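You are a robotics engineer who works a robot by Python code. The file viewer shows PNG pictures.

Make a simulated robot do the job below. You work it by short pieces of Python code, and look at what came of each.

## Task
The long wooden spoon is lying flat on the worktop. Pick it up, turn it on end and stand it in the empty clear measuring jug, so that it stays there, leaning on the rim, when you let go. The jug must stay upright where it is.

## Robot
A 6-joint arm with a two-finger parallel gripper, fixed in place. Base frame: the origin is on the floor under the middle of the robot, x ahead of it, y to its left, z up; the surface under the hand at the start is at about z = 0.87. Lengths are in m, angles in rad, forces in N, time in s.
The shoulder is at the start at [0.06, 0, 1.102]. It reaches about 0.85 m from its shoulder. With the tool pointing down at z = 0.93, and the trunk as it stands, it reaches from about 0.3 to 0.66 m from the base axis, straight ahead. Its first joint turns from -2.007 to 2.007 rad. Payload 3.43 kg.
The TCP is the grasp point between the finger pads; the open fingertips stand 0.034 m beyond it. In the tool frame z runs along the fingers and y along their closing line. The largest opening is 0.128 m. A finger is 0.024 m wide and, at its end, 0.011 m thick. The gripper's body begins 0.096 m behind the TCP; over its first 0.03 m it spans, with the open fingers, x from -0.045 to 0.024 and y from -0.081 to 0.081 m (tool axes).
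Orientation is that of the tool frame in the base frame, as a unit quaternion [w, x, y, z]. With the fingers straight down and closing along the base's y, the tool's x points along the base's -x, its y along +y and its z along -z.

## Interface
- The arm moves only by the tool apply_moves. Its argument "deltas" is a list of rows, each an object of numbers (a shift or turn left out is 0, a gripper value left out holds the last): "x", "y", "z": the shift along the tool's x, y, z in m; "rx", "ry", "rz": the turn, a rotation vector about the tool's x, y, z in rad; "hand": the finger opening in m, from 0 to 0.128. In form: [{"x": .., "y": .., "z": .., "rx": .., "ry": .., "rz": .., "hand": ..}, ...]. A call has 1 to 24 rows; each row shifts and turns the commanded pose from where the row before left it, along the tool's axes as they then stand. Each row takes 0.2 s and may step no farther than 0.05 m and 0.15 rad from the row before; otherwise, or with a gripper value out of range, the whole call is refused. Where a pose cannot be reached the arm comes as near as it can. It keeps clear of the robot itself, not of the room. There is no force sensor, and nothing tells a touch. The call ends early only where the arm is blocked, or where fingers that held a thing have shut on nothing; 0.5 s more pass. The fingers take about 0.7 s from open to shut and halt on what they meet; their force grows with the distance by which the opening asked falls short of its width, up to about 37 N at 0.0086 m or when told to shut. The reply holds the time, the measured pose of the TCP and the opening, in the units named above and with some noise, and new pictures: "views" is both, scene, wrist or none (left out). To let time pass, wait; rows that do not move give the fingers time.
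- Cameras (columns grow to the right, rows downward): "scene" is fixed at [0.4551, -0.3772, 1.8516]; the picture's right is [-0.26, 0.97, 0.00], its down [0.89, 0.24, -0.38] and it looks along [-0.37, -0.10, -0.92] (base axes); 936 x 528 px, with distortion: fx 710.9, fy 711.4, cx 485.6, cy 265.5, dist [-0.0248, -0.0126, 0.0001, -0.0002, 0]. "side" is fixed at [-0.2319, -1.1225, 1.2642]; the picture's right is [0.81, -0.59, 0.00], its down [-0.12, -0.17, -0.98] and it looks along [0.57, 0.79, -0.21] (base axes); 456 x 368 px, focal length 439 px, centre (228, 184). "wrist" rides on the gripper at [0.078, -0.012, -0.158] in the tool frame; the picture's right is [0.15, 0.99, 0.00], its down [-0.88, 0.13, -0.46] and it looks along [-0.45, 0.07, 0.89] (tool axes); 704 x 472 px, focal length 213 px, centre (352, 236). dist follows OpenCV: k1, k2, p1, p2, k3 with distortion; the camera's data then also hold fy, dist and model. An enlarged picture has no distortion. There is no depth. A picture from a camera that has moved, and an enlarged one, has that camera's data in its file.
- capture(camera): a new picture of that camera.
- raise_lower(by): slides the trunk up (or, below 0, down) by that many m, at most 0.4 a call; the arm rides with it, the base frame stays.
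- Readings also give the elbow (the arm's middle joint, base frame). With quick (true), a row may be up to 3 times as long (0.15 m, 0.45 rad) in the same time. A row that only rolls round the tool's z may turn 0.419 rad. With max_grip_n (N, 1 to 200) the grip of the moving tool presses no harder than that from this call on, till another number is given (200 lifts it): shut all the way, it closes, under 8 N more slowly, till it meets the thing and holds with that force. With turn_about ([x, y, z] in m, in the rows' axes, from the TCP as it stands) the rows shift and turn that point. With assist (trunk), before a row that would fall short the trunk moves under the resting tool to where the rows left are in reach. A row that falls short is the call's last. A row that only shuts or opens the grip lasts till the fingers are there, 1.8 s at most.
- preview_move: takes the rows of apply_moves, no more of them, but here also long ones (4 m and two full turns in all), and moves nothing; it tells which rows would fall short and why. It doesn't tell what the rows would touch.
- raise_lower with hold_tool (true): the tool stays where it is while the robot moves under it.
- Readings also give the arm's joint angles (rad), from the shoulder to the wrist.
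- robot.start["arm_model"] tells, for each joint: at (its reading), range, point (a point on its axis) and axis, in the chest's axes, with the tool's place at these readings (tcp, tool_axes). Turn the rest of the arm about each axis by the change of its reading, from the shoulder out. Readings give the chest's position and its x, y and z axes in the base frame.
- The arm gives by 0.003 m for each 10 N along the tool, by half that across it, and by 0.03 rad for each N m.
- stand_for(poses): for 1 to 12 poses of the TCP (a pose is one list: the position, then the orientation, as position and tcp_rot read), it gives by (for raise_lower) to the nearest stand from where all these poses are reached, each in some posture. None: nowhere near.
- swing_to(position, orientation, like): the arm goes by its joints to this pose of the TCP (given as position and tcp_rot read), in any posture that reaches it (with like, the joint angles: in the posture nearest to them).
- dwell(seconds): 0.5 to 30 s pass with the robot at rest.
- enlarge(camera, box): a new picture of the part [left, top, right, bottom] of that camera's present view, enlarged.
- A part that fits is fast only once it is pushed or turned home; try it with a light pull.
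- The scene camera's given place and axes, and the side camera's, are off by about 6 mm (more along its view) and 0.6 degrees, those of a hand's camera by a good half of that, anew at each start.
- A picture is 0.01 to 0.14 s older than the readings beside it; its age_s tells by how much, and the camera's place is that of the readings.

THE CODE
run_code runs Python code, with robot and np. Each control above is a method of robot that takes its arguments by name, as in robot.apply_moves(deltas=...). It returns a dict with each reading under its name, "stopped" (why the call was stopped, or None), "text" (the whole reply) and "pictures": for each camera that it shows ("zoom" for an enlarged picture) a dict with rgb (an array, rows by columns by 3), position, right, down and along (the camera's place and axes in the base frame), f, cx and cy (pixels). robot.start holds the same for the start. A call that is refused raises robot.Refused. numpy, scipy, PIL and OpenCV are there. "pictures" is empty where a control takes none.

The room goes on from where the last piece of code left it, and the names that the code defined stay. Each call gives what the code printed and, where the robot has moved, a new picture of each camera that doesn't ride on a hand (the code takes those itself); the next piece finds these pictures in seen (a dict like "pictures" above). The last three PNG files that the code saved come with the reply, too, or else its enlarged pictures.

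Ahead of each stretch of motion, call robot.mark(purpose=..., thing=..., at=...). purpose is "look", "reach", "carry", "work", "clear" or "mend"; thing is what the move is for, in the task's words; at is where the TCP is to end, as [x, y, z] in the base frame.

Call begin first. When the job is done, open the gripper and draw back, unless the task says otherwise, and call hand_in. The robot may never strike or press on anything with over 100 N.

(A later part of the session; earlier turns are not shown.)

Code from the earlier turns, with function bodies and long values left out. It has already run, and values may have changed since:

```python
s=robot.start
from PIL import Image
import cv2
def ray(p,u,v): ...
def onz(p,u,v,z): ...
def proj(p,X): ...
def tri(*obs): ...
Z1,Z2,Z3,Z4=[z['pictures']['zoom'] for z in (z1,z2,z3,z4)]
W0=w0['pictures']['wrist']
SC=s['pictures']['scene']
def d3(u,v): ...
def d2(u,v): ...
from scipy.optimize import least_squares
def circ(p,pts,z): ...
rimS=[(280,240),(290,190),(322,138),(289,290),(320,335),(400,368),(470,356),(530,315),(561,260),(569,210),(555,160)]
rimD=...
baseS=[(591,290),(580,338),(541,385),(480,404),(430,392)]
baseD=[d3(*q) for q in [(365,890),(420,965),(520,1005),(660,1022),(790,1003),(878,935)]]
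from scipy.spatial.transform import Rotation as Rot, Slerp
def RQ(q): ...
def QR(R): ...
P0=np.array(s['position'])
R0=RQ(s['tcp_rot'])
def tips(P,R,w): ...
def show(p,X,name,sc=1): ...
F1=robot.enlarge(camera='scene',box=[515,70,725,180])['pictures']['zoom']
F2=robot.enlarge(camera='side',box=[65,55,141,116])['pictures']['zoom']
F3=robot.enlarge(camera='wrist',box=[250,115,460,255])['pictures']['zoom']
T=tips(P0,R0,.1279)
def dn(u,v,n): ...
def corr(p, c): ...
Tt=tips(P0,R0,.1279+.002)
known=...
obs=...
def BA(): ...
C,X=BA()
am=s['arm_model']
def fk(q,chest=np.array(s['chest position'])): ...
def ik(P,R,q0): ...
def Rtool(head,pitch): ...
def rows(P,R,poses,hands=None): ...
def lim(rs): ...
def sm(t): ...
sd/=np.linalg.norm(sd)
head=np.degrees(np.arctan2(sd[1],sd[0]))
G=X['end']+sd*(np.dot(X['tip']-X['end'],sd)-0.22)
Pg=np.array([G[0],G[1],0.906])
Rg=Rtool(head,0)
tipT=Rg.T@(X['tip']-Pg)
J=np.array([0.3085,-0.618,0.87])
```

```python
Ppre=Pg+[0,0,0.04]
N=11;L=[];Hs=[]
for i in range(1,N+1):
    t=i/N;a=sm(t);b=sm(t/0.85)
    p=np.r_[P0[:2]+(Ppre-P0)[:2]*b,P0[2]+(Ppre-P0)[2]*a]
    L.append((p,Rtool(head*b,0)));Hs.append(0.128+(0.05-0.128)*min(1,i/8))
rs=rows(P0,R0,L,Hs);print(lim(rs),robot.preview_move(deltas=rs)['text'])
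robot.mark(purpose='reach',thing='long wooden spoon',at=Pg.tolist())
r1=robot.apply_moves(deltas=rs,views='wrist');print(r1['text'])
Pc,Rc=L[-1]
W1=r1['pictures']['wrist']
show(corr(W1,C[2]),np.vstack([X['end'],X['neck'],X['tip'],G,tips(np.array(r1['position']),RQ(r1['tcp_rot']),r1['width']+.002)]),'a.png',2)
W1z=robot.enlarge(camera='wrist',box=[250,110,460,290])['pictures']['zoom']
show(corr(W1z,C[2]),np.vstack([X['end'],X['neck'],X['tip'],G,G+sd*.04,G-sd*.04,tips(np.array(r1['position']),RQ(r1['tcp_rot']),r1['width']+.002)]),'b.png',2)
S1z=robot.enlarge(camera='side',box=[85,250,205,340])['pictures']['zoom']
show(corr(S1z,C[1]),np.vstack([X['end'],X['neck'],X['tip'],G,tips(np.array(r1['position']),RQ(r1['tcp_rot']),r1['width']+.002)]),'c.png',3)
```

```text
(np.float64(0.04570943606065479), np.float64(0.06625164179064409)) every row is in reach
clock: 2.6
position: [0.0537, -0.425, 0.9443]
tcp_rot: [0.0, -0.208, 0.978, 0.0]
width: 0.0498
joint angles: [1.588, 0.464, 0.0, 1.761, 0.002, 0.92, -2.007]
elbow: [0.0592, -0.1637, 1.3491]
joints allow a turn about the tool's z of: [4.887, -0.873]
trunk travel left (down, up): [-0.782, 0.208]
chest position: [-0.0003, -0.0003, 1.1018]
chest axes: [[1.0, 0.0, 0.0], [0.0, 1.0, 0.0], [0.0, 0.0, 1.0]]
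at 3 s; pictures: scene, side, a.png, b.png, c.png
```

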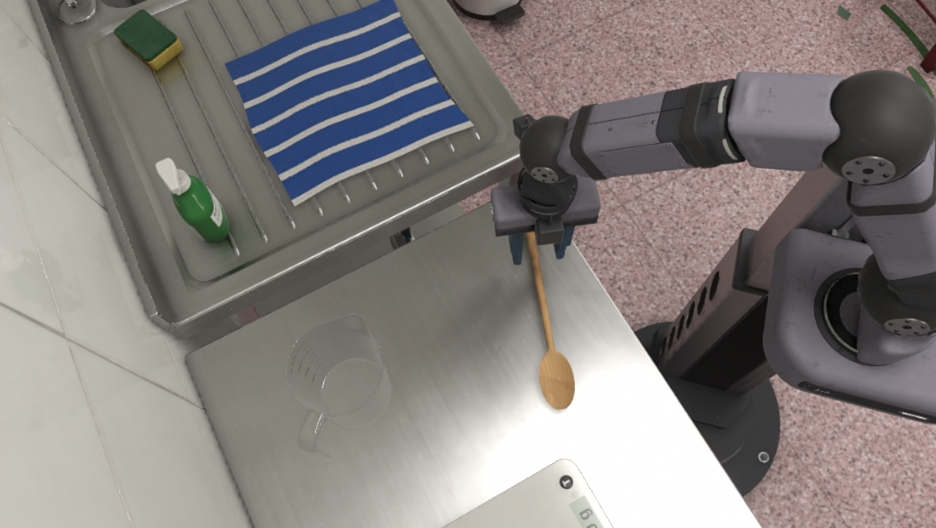

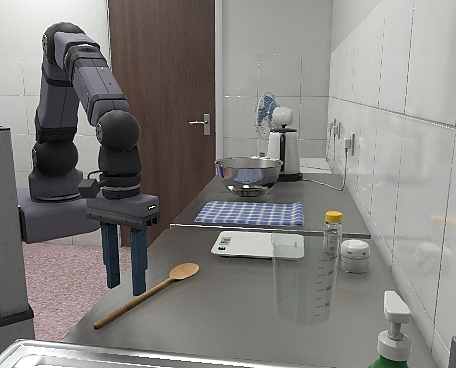

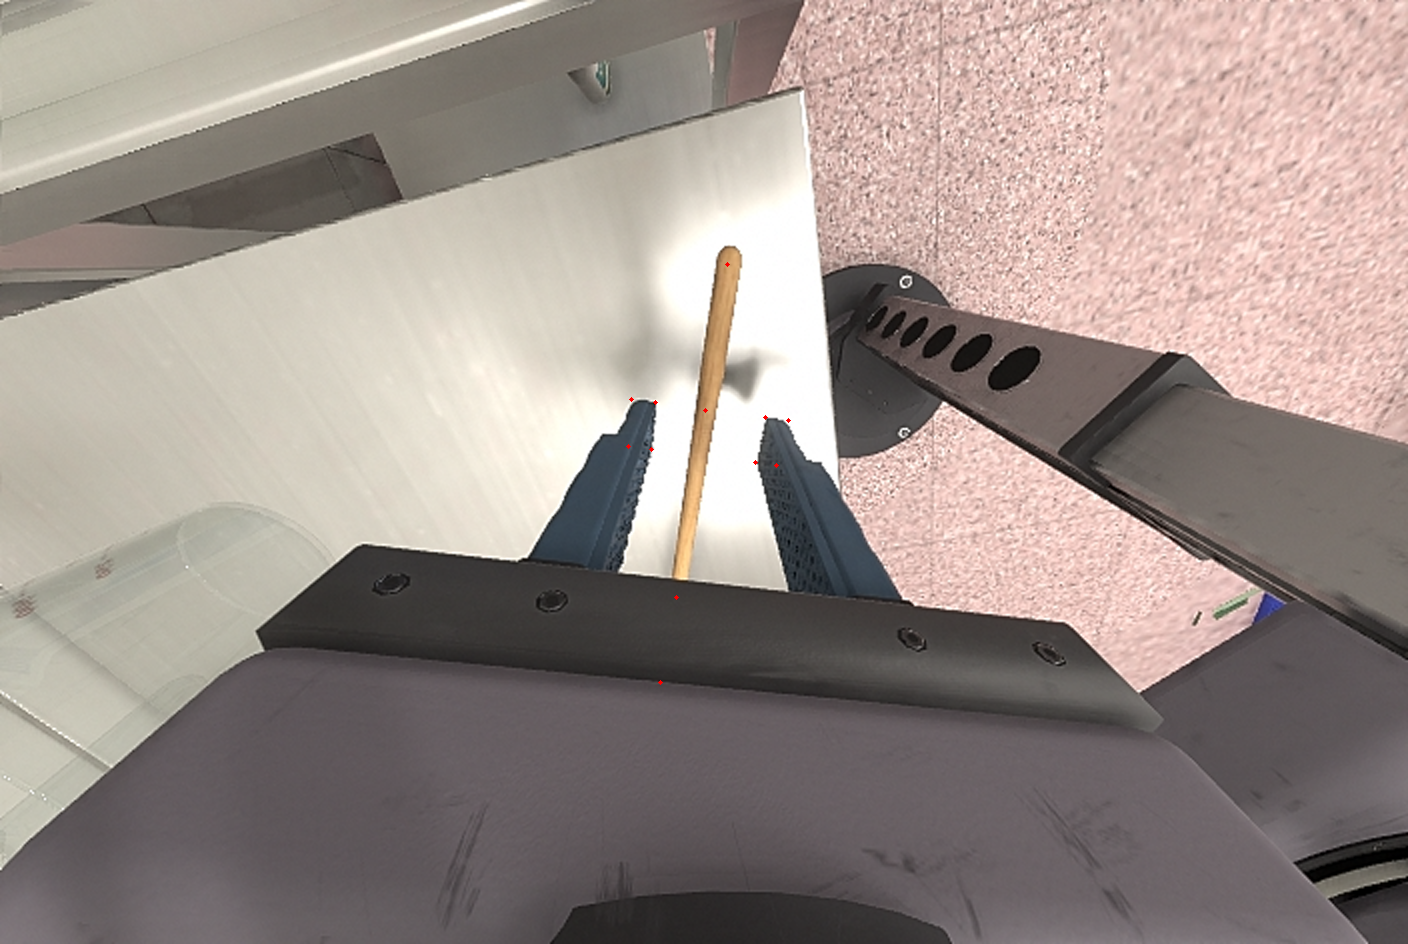

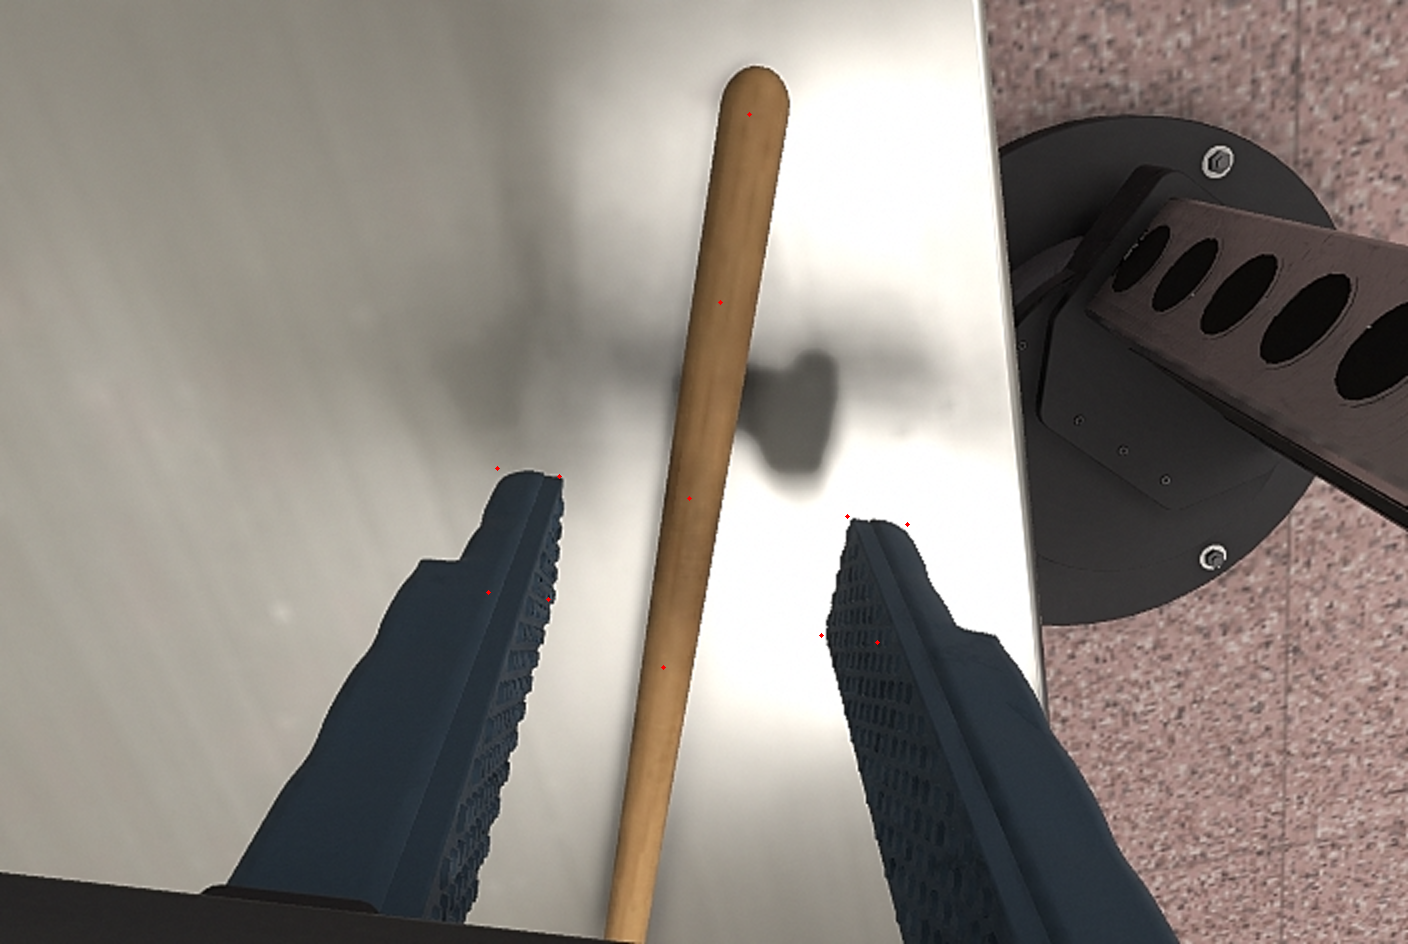

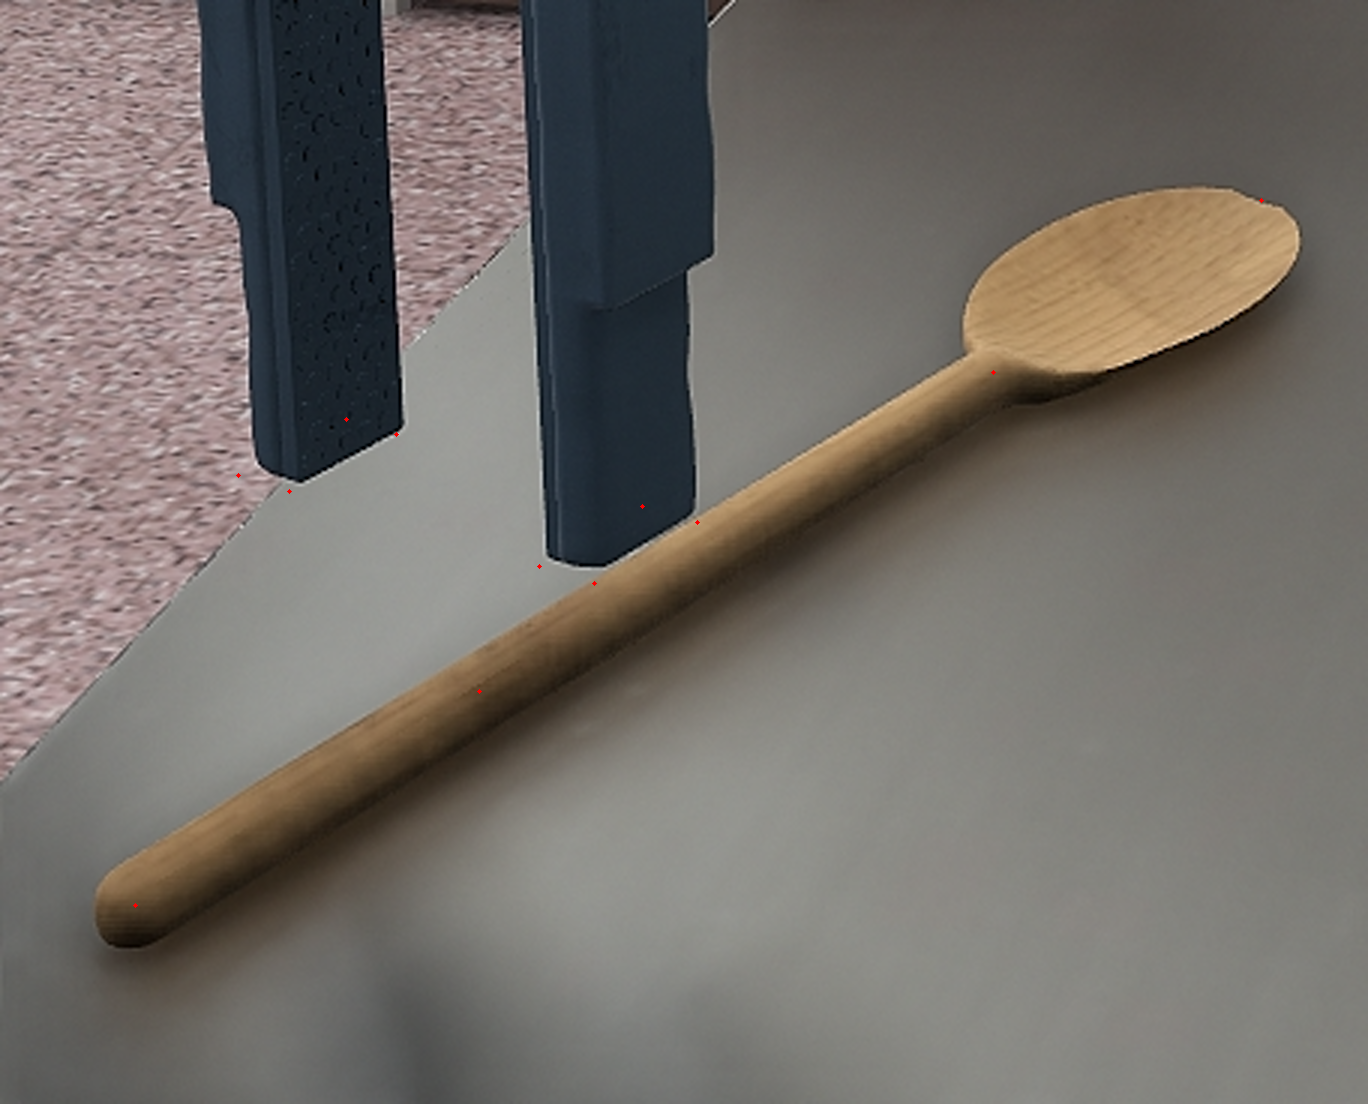

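```python
c=robot.capture(camera='wrist');print(c['text'],c.keys())
off=R0.T@(W0['position']-P0);print(off)
for Wx in (W1,W1z,c['pictures']['wrist']): print(Wx['position']-Rc@off,Wx['along'])
P1=c['pictures']['wrist']['position']-Rc@off
T1=tips(P1,RQ(r1['tcp_rot']),.0498+.002)
known+=[(1,S1z,d3(402,429),T1[4]),(1,S1z,d3(299,483),T1[6]),(1,S1z,d3(548,558),T1[2])]
obs['end'].append((2,W1z,d2(755,102)));obs['c1'].append((2,W1,d2(802,88)))
C,X=BA()
for z in (1.015,1.017): print(z,circ(corr(Z1,C[0]),rimS,z),circ(corr(Z3,C[1]),rimD,z))
for z in (0.868,0.87,0.872): print(z,circ(corr(Z1,C[0]),baseS,z),circ(corr(Z3,C[1]),baseD,z))
```

```text
taken dict_keys(['stopped', 'text', 'taken', 'pictures'])
[ 0.0776 -0.0117 -0.1562]
[ 0.05349011 -0.42499677  0.9457    ] [ 0.3852  0.2461 -0.8894]
[ 0.05349011 -0.42499677  0.9457    ] [ 0.3852  0.2461 -0.8894]
[ 0.05349011 -0.42499677  0.9457    ] [ 0.3852  0.2461 -0.8894]
[[ 0.0013 -0.0142 -0.0125 -0.0026  0.0057  0.0014]
 [-0.0006  0.0096  0.0016 -0.0017 -0.0005 -0.0023]
 [ 0.0057 -0.0001  0.0026 -0.0016  0.0024  0.0024]]
[ 0.2 -2.  -1.8 -0.5  1.1  0.2 -0.1  1.4  0.2 -0.3 -0.1 -0.3  1.3 -0.
  0.6 -0.5  0.8  0.5 -0.3  0.3  0.2  0.2  0.   0.1 -0.   0.1 -0.1  0.1
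 -0.3  0.6  0.3 -0.8 -0.4  0.8  0.6 -0.6  0.5 -0.5 -0.2  0.2  0.   0.1
 -1.   0.  -0.6 -0.   0.4 -0.3 -0.2  0.4  0.2  0.1  0.2 -0.1 -0.1 -0.5
  0.5 -0.2  0.3  0.1 -0.4  0.1  0.1 -0.   0.1 -0.  -0.1  0.  -0.1  0.
 -0.1 -0.   0.3  0.   0.2 -0.8  0.5 -0.5 -0.5  0.2  0.   0.  -0.1 -0.
 -0.3 -0.3  0.5  0.2  0.3  0.2 -0.4 -0.1]
end [-0.0149 -0.4555  0.8775] [0.0005 0.0005 0.0009]
neck [ 0.1757 -0.3716  0.8794] [0.0008 0.001  0.001 ]
tip [ 0.2537 -0.3393  0.8825] [0.0009 0.0011 0.0012]
m1 [ 0.2819 -0.6715  0.9921] [0.0013 0.0011 0.0012]
m2 [ 0.299  -0.6763  0.9922] [0.0014 0.0012 0.0012]
btn [ 0.3451 -0.3111  0.8887] [0.0018 0.002  0.006 ]
c1 [-0.0839 -0.4654  0.8703] [0.0029 0.0011 0.0085]
c2 [ 0.3227 -0.8702  0.8701] [0.0024 0.0038 0.0064]
t1 [ 0.0694 -0.7952  0.9017] [0.0024 0.0035 0.0063]
t2 [-0.1402 -0.5772  0.8958] [0.0033 0.0026 0.0076]
1.015 (array([ 0.3064, -0.6178,  0.0593]), np.float64(0.0005)) (array([ 0.3075, -0.6163,  0.0593]), np.float64(0.0014))
1.017 (array([ 0.3068, -0.6172,  0.0592]), np.float64(0.0005)) (array([ 0.3031, -0.6204,  0.0589]), np.float64(0.0014))
0.868 (array([ 0.3051, -0.6189,  0.0502]), np.float64(0.0003)) (array([ 0.3107, -0.6134,  0.0506]), np.float64(0.001))
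0.87 (array([ 0.3054, -0.6184,  0.0501]), np.float64(0.0003)) (array([ 0.308 , -0.6159,  0.0503]), np.float64(0.001))
0.872 (array([ 0.3057, -0.6179,  0.05  ]), np.float64(0.0003)) (array([ 0.3052, -0.6185,  0.0501]), np.float64(0.001))
at 3 s; pictures: none, as the robot has not moved
```

```python
robot.mark(purpose='reach',thing='long wooden spoon',at=[0.0535,-0.4253,0.906])
r2=robot.apply_moves(deltas=[{'z':0.016,'hand':0.042},{'z':0.015,'hand':0.035},{'z':0.0065},{'z':0.002},{'hand':0.0}],views='wrist');print(r2['text'])
W2z=robot.enlarge(camera='wrist',box=[250,90,460,290])['pictures']['zoom']
print(W2z['position']-Rc@off)
show(corr(W2z,C[2]),np.vstack([X['end'],X['neck'],X['tip']]),'a.png',1.5)
S2z=robot.enlarge(camera='side',box=[85,250,205,340])['pictures']['zoom']
show(corr(S2z,C[1]),np.vstack([X['end'],X['neck'],X['tip']]),'b.png',3)
```

```text
clock: 4.2
position: [0.0547, -0.4259, 0.9048]
tcp_rot: [0.0, -0.208, 0.978, 0.0]
width: 0.0002
joint angles: [1.588, 0.539, 0.0, 1.787, 0.002, 0.817, -2.009]
elbow: [0.0567, -0.185, 1.3379]
joints allow a turn about the tool's z of: [4.887, -0.873]
trunk travel left (down, up): [-0.782, 0.208]
chest position: [-0.0003, -0.0003, 1.1018]
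chest axes: [[1.0, 0.0, 0.0], [0.0, 1.0, 0.0], [0.0, 0.0, 1.0]]
[ 0.05259011 -0.42739677  0.9069    ]
at 4 s; pictures: scene, side, a.png, b.png
```

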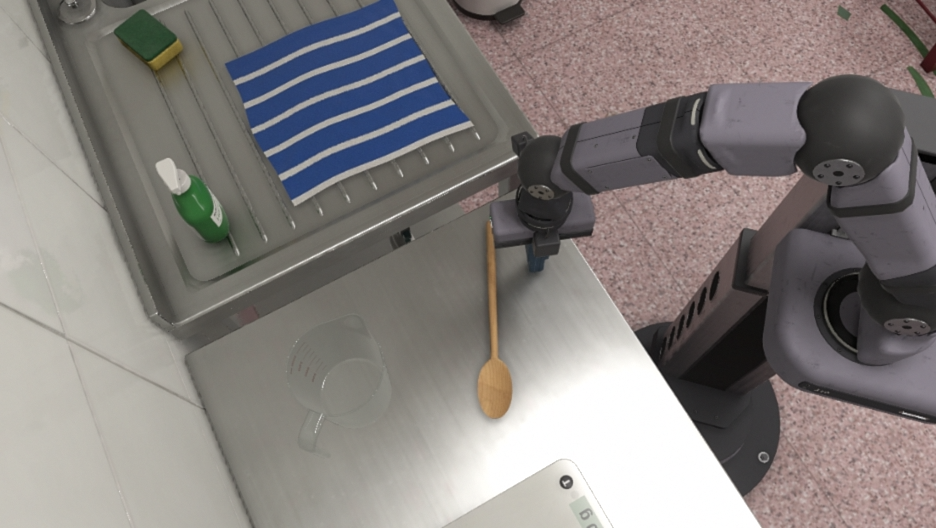

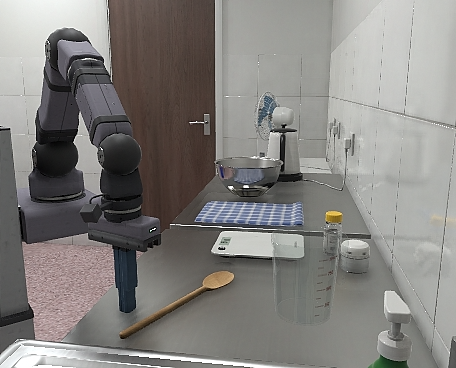

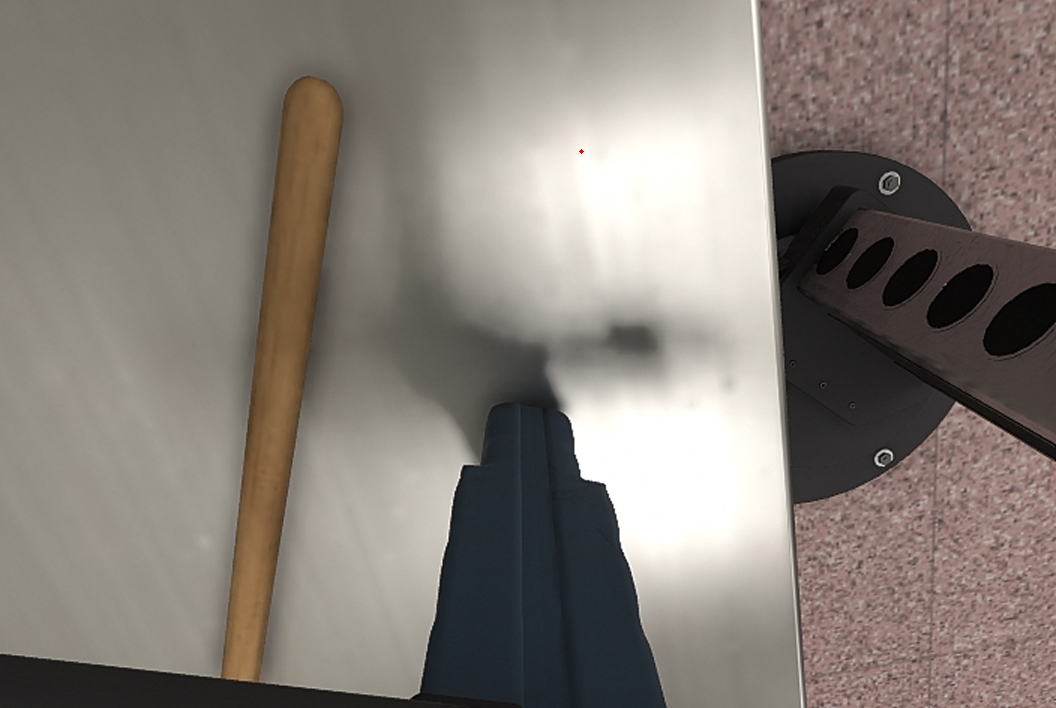

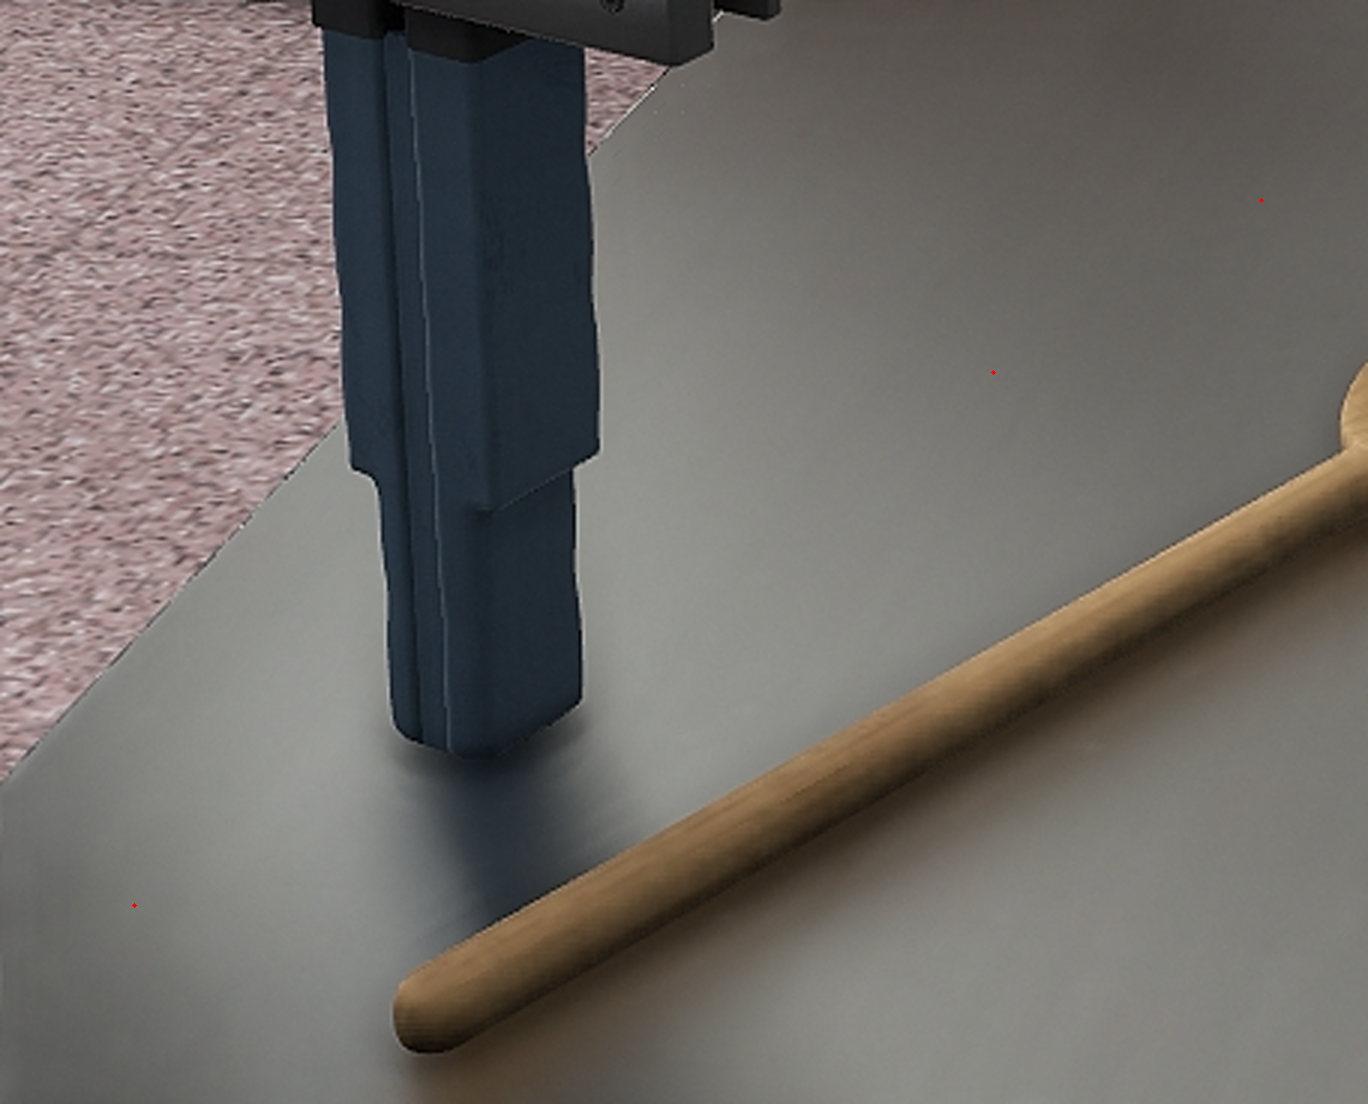

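```python
A3=robot.enlarge(camera='scene',box=[385,205,605,425])['pictures']['zoom']
B3=robot.enlarge(camera='side',box=[115,255,240,350])['pictures']['zoom']
Image.fromarray(A3['rgb']).save('a.png')
Image.fromarray(B3['rgb']).resize((1368,1104),Image.BICUBIC).save('b.png')
Wn=robot.capture(camera='wrist')['pictures']['wrist']
Image.fromarray(np.hstack([r2['pictures']['wrist']['rgb'],Wn['rgb']])).save('c.png')
```

```text
at 4 s; pictures: a.png, b.png, c.png
```

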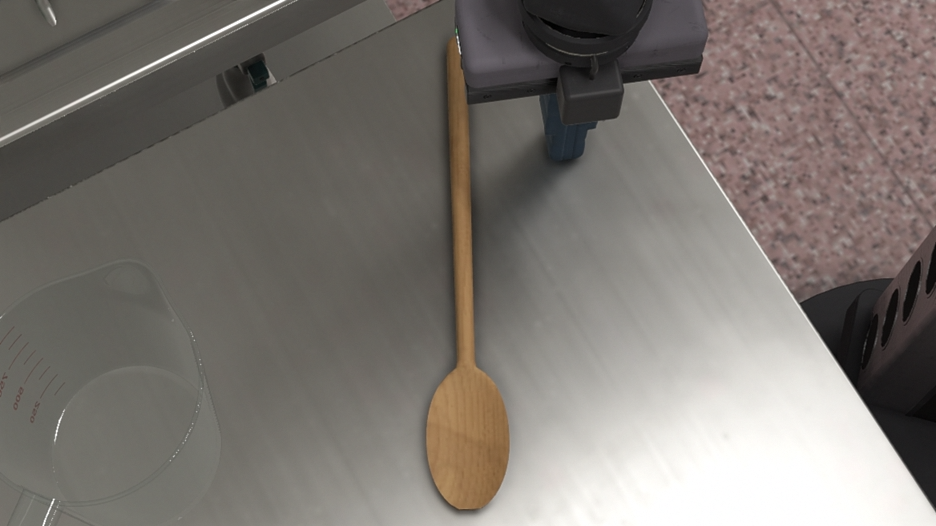

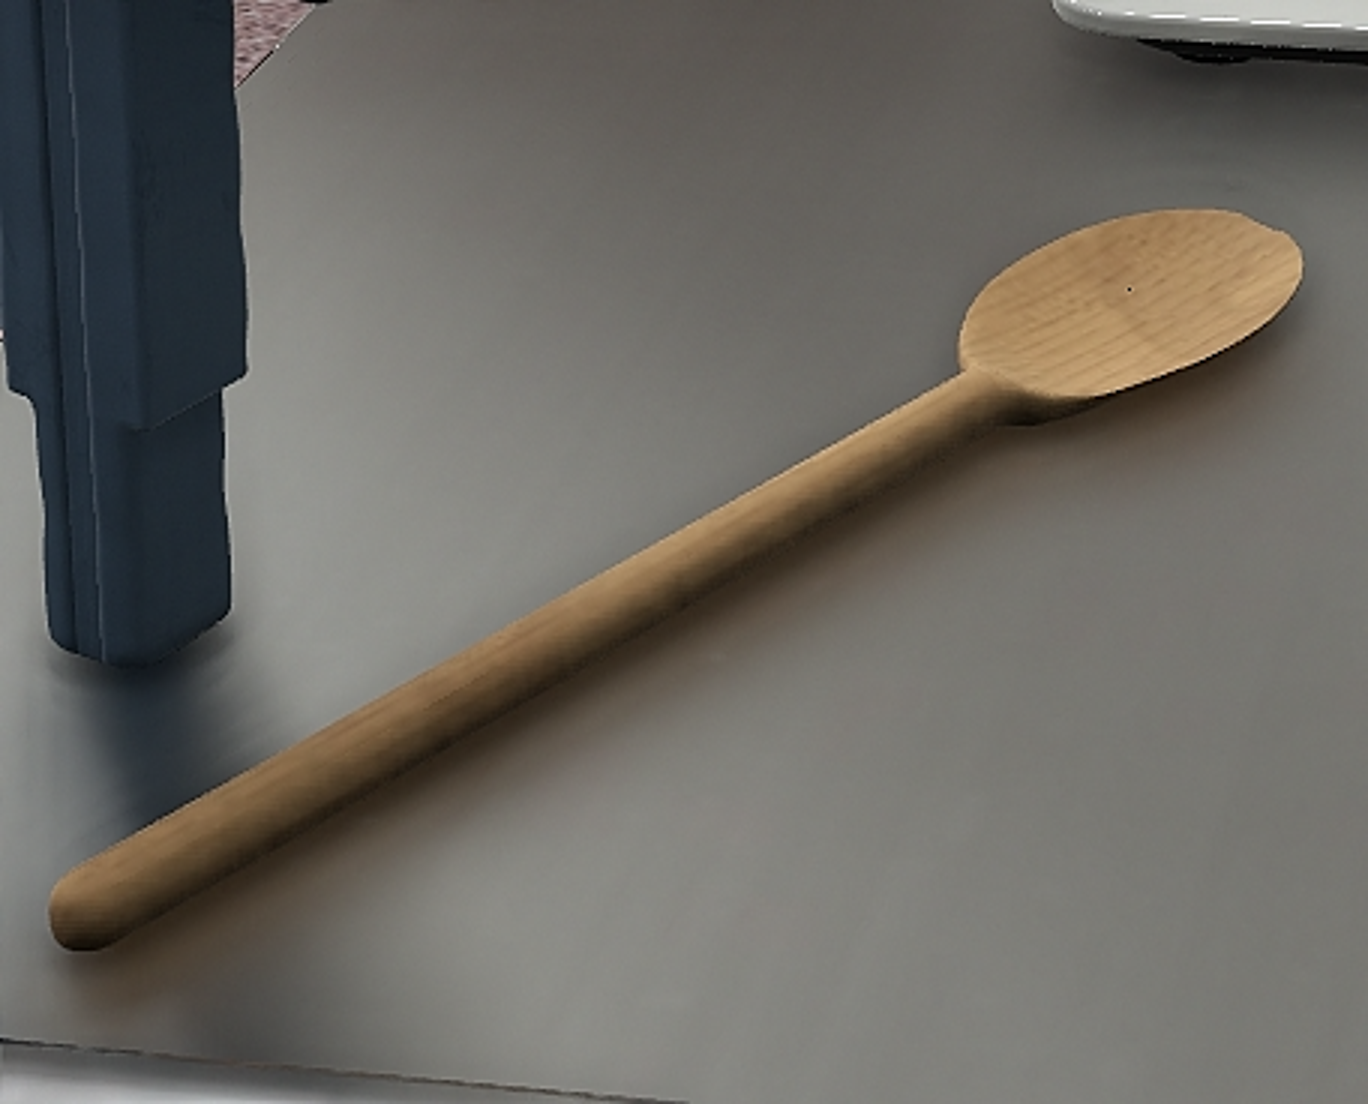

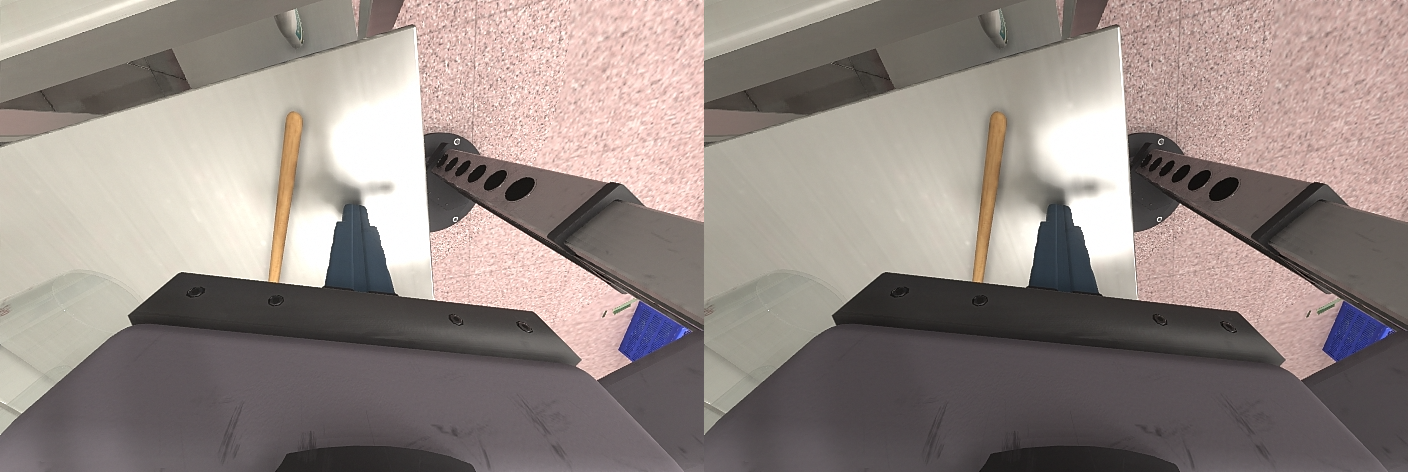

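```python
a3,b3,w3=corr(A3,C[0]),corr(B3,C[1]),corr(W2z,C[2])
e,re=tri((b3,*d3(92,908)),(w3,*dn(313,106,1.5)),(a3,458,47))
n,rn=tri((a3,466,366),(b3,*d3(990,393)))
t_,rt=tri((a3,468,509),(b3,*d3(1264,225)))
print(e,re,n,rn,t_,rt)
sd=(n-e)/np.linalg.norm(n-e);head2=np.degrees(np.arctan2(sd[1],sd[0]))
G2=e+sd*(np.dot(t_-e,sd)-0.22);print(head2,G2)
for uv in ((313,106),(277,400),(242,670)):
    p=onz(w3,*dn(*uv,1.5),0.878);print(p,np.cross(sd,p-e)[2])
print(W2z['along'],W1z['along'])
Pc=Ppre-[0,0,0.0395]
Pg2=np.array([G2[0],G2[1],0.9062]);Rg2=Rtool(head2,0)
fr=[0,0.08,0.4,0.8,1,1,1,1,1];dz=[.012,.028,.038,.038,.031,.018,.007,.002,0]
L=[(Pc+(Pg2-Pc)*f+[0,0,d],Rtool(head+(head2-head)*f,0)) for f,d in zip(fr,dz)]
rs=rows(Pc,Rc,L,[.02,.04,.045,None,None,None,None,None,None]);print(lim(rs),robot.preview_move(deltas=rs)['text'])
```

```text
[ 0.00937533 -0.50789836  0.87735888] [0.0005242740898766732, 0.0014172445485269567, 0.0014565173361218676] [ 0.20902039 -0.44591009  0.87887888] [0.0003510558422105455, 0.00035105584221042983] [ 0.28926317 -0.42206351  0.88219341] [4.560988612861165e-05, 4.560988612864379e-05]
17.249171212214033 [ 0.07887968 -0.48631779  0.87788805]
[ 0.00871139 -0.50906159  0.878     ] -0.0009140119378242726
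[ 0.07328717 -0.48848274  0.878     ] -0.0004092300487681319
[ 0.15801232 -0.46208377  0.878     ] -0.00032093723545476016
[ 0.3862  0.245  -0.8893] [ 0.3852  0.2461 -0.8894]
(np.float64(0.0261630045923283), np.float64(0.04563131975162854)) every row is in reach
at 4 s; pictures: scene, side
```

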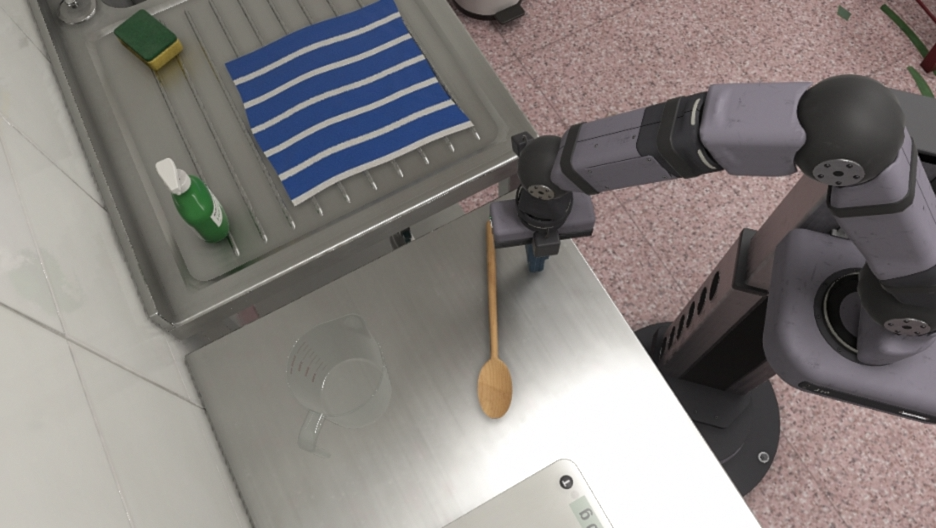

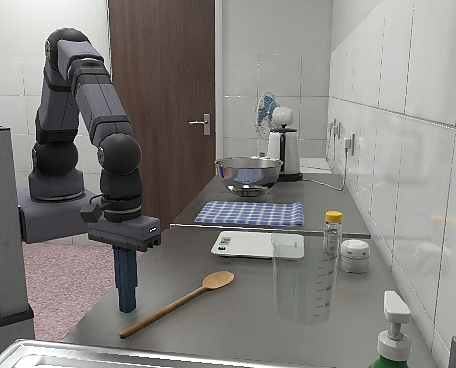

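```python
robot.mark(purpose='mend',thing='long wooden spoon',at=Pg2.tolist())
r3=robot.apply_moves(deltas=rs);print(r3['text'])
Pc,Rc=L[-1]
W3z=robot.enlarge(camera='wrist',box=[250,90,460,290])['pictures']['zoom']
show(corr(W3z,C[2]),np.vstack([e,n,t_,G2]),'a.png',1.5)
B4=robot.enlarge(camera='side',box=[115,255,240,350])['pictures']['zoom']
show(corr(B4,C[1]),np.vstack([e,n,t_,G2]),'b.png',2)
```

```text
clock: 6.3
position: [0.078, -0.486, 0.9064]
tcp_rot: [0.0, -0.151, 0.989, 0.001]
width: 0.0451
joint angles: [1.534, 0.709, 0.0, 1.482, 0.0, 0.953, -1.836]
elbow: [0.0692, -0.2206, 1.3044]
joints allow a turn about the tool's z of: [4.712, -1.047]
trunk travel left (down, up): [-0.782, 0.208]
chest position: [-0.0003, -0.0004, 1.1018]
chest axes: [[1.0, 0.0, 0.0], [0.0, 1.0, 0.0001], [0.0, -0.0001, 1.0]]
at 6 s; pictures: scene, side, a.png, b.png
```

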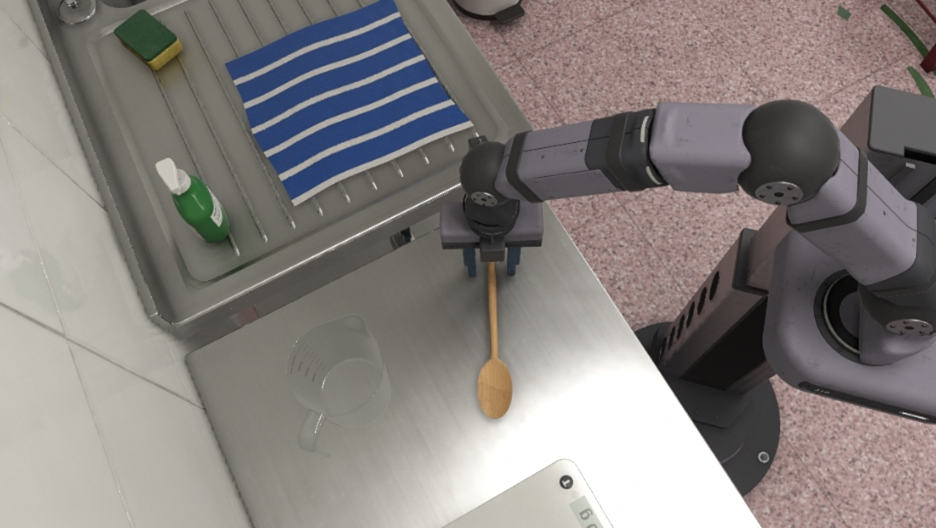

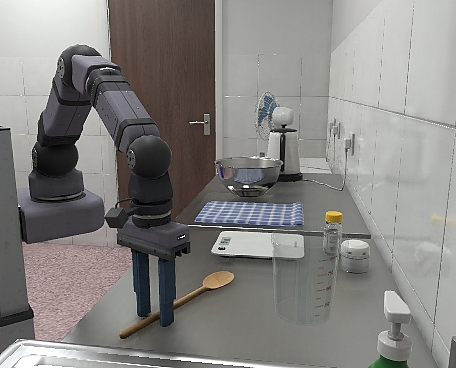

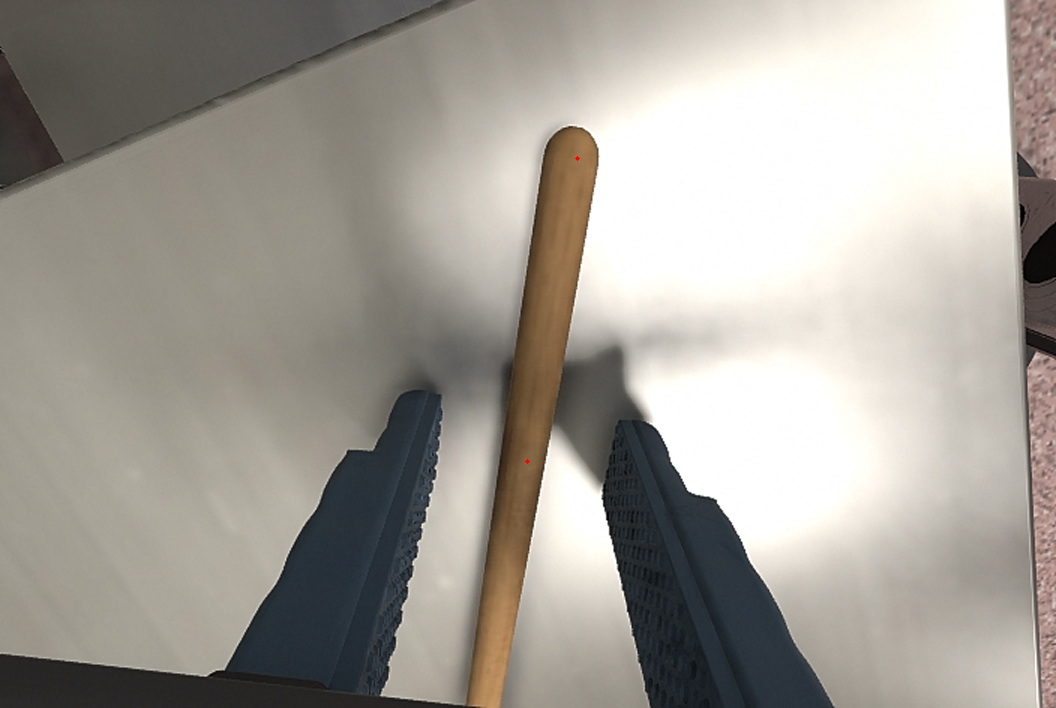

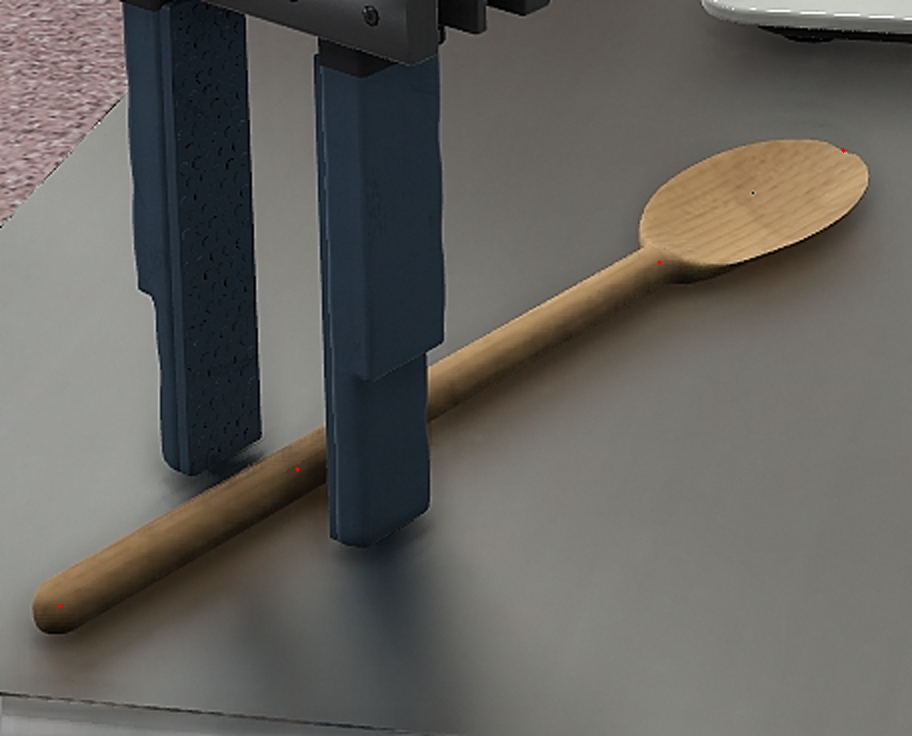

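```python
robot.mark(purpose='reach',thing='long wooden spoon',at=Pg2.tolist())
r4=robot.apply_moves(deltas=[{'hand':0.0}]);print(r4['text'])
W4z=robot.enlarge(camera='wrist',box=[250,90,460,290])['pictures']['zoom']
show(corr(W4z,C[2]),np.vstack([e,n,t_,G2]),'a.png',1.5)
B5=robot.enlarge(camera='side',box=[115,255,240,350])['pictures']['zoom']
show(corr(B5,C[1]),np.vstack([e,n,t_,G2]),'b.png',2)
A5=robot.enlarge(camera='scene',box=[385,205,605,425])['pictures']['zoom']
show(corr(A5,C[0]),np.vstack([e,n,t_,G2]),'c.png',1)
```

```text
clock: 6.9
position: [0.078, -0.4859, 0.9064]
tcp_rot: [0.0, -0.151, 0.989, 0.0]
width: 0.0109
joint angles: [1.534, 0.709, 0.0, 1.482, 0.0, 0.951, -1.836]
elbow: [0.0692, -0.2206, 1.3044]
joints allow a turn about the tool's z of: [4.712, -1.047]
trunk travel left (down, up): [-0.782, 0.208]
chest position: [-0.0003, -0.0003, 1.1018]
chest axes: [[1.0, 0.0, 0.0], [0.0, 1.0, 0.0], [0.0, 0.0, 1.0]]
at 7 s; pictures: scene, side, a.png, b.png, c.png
```

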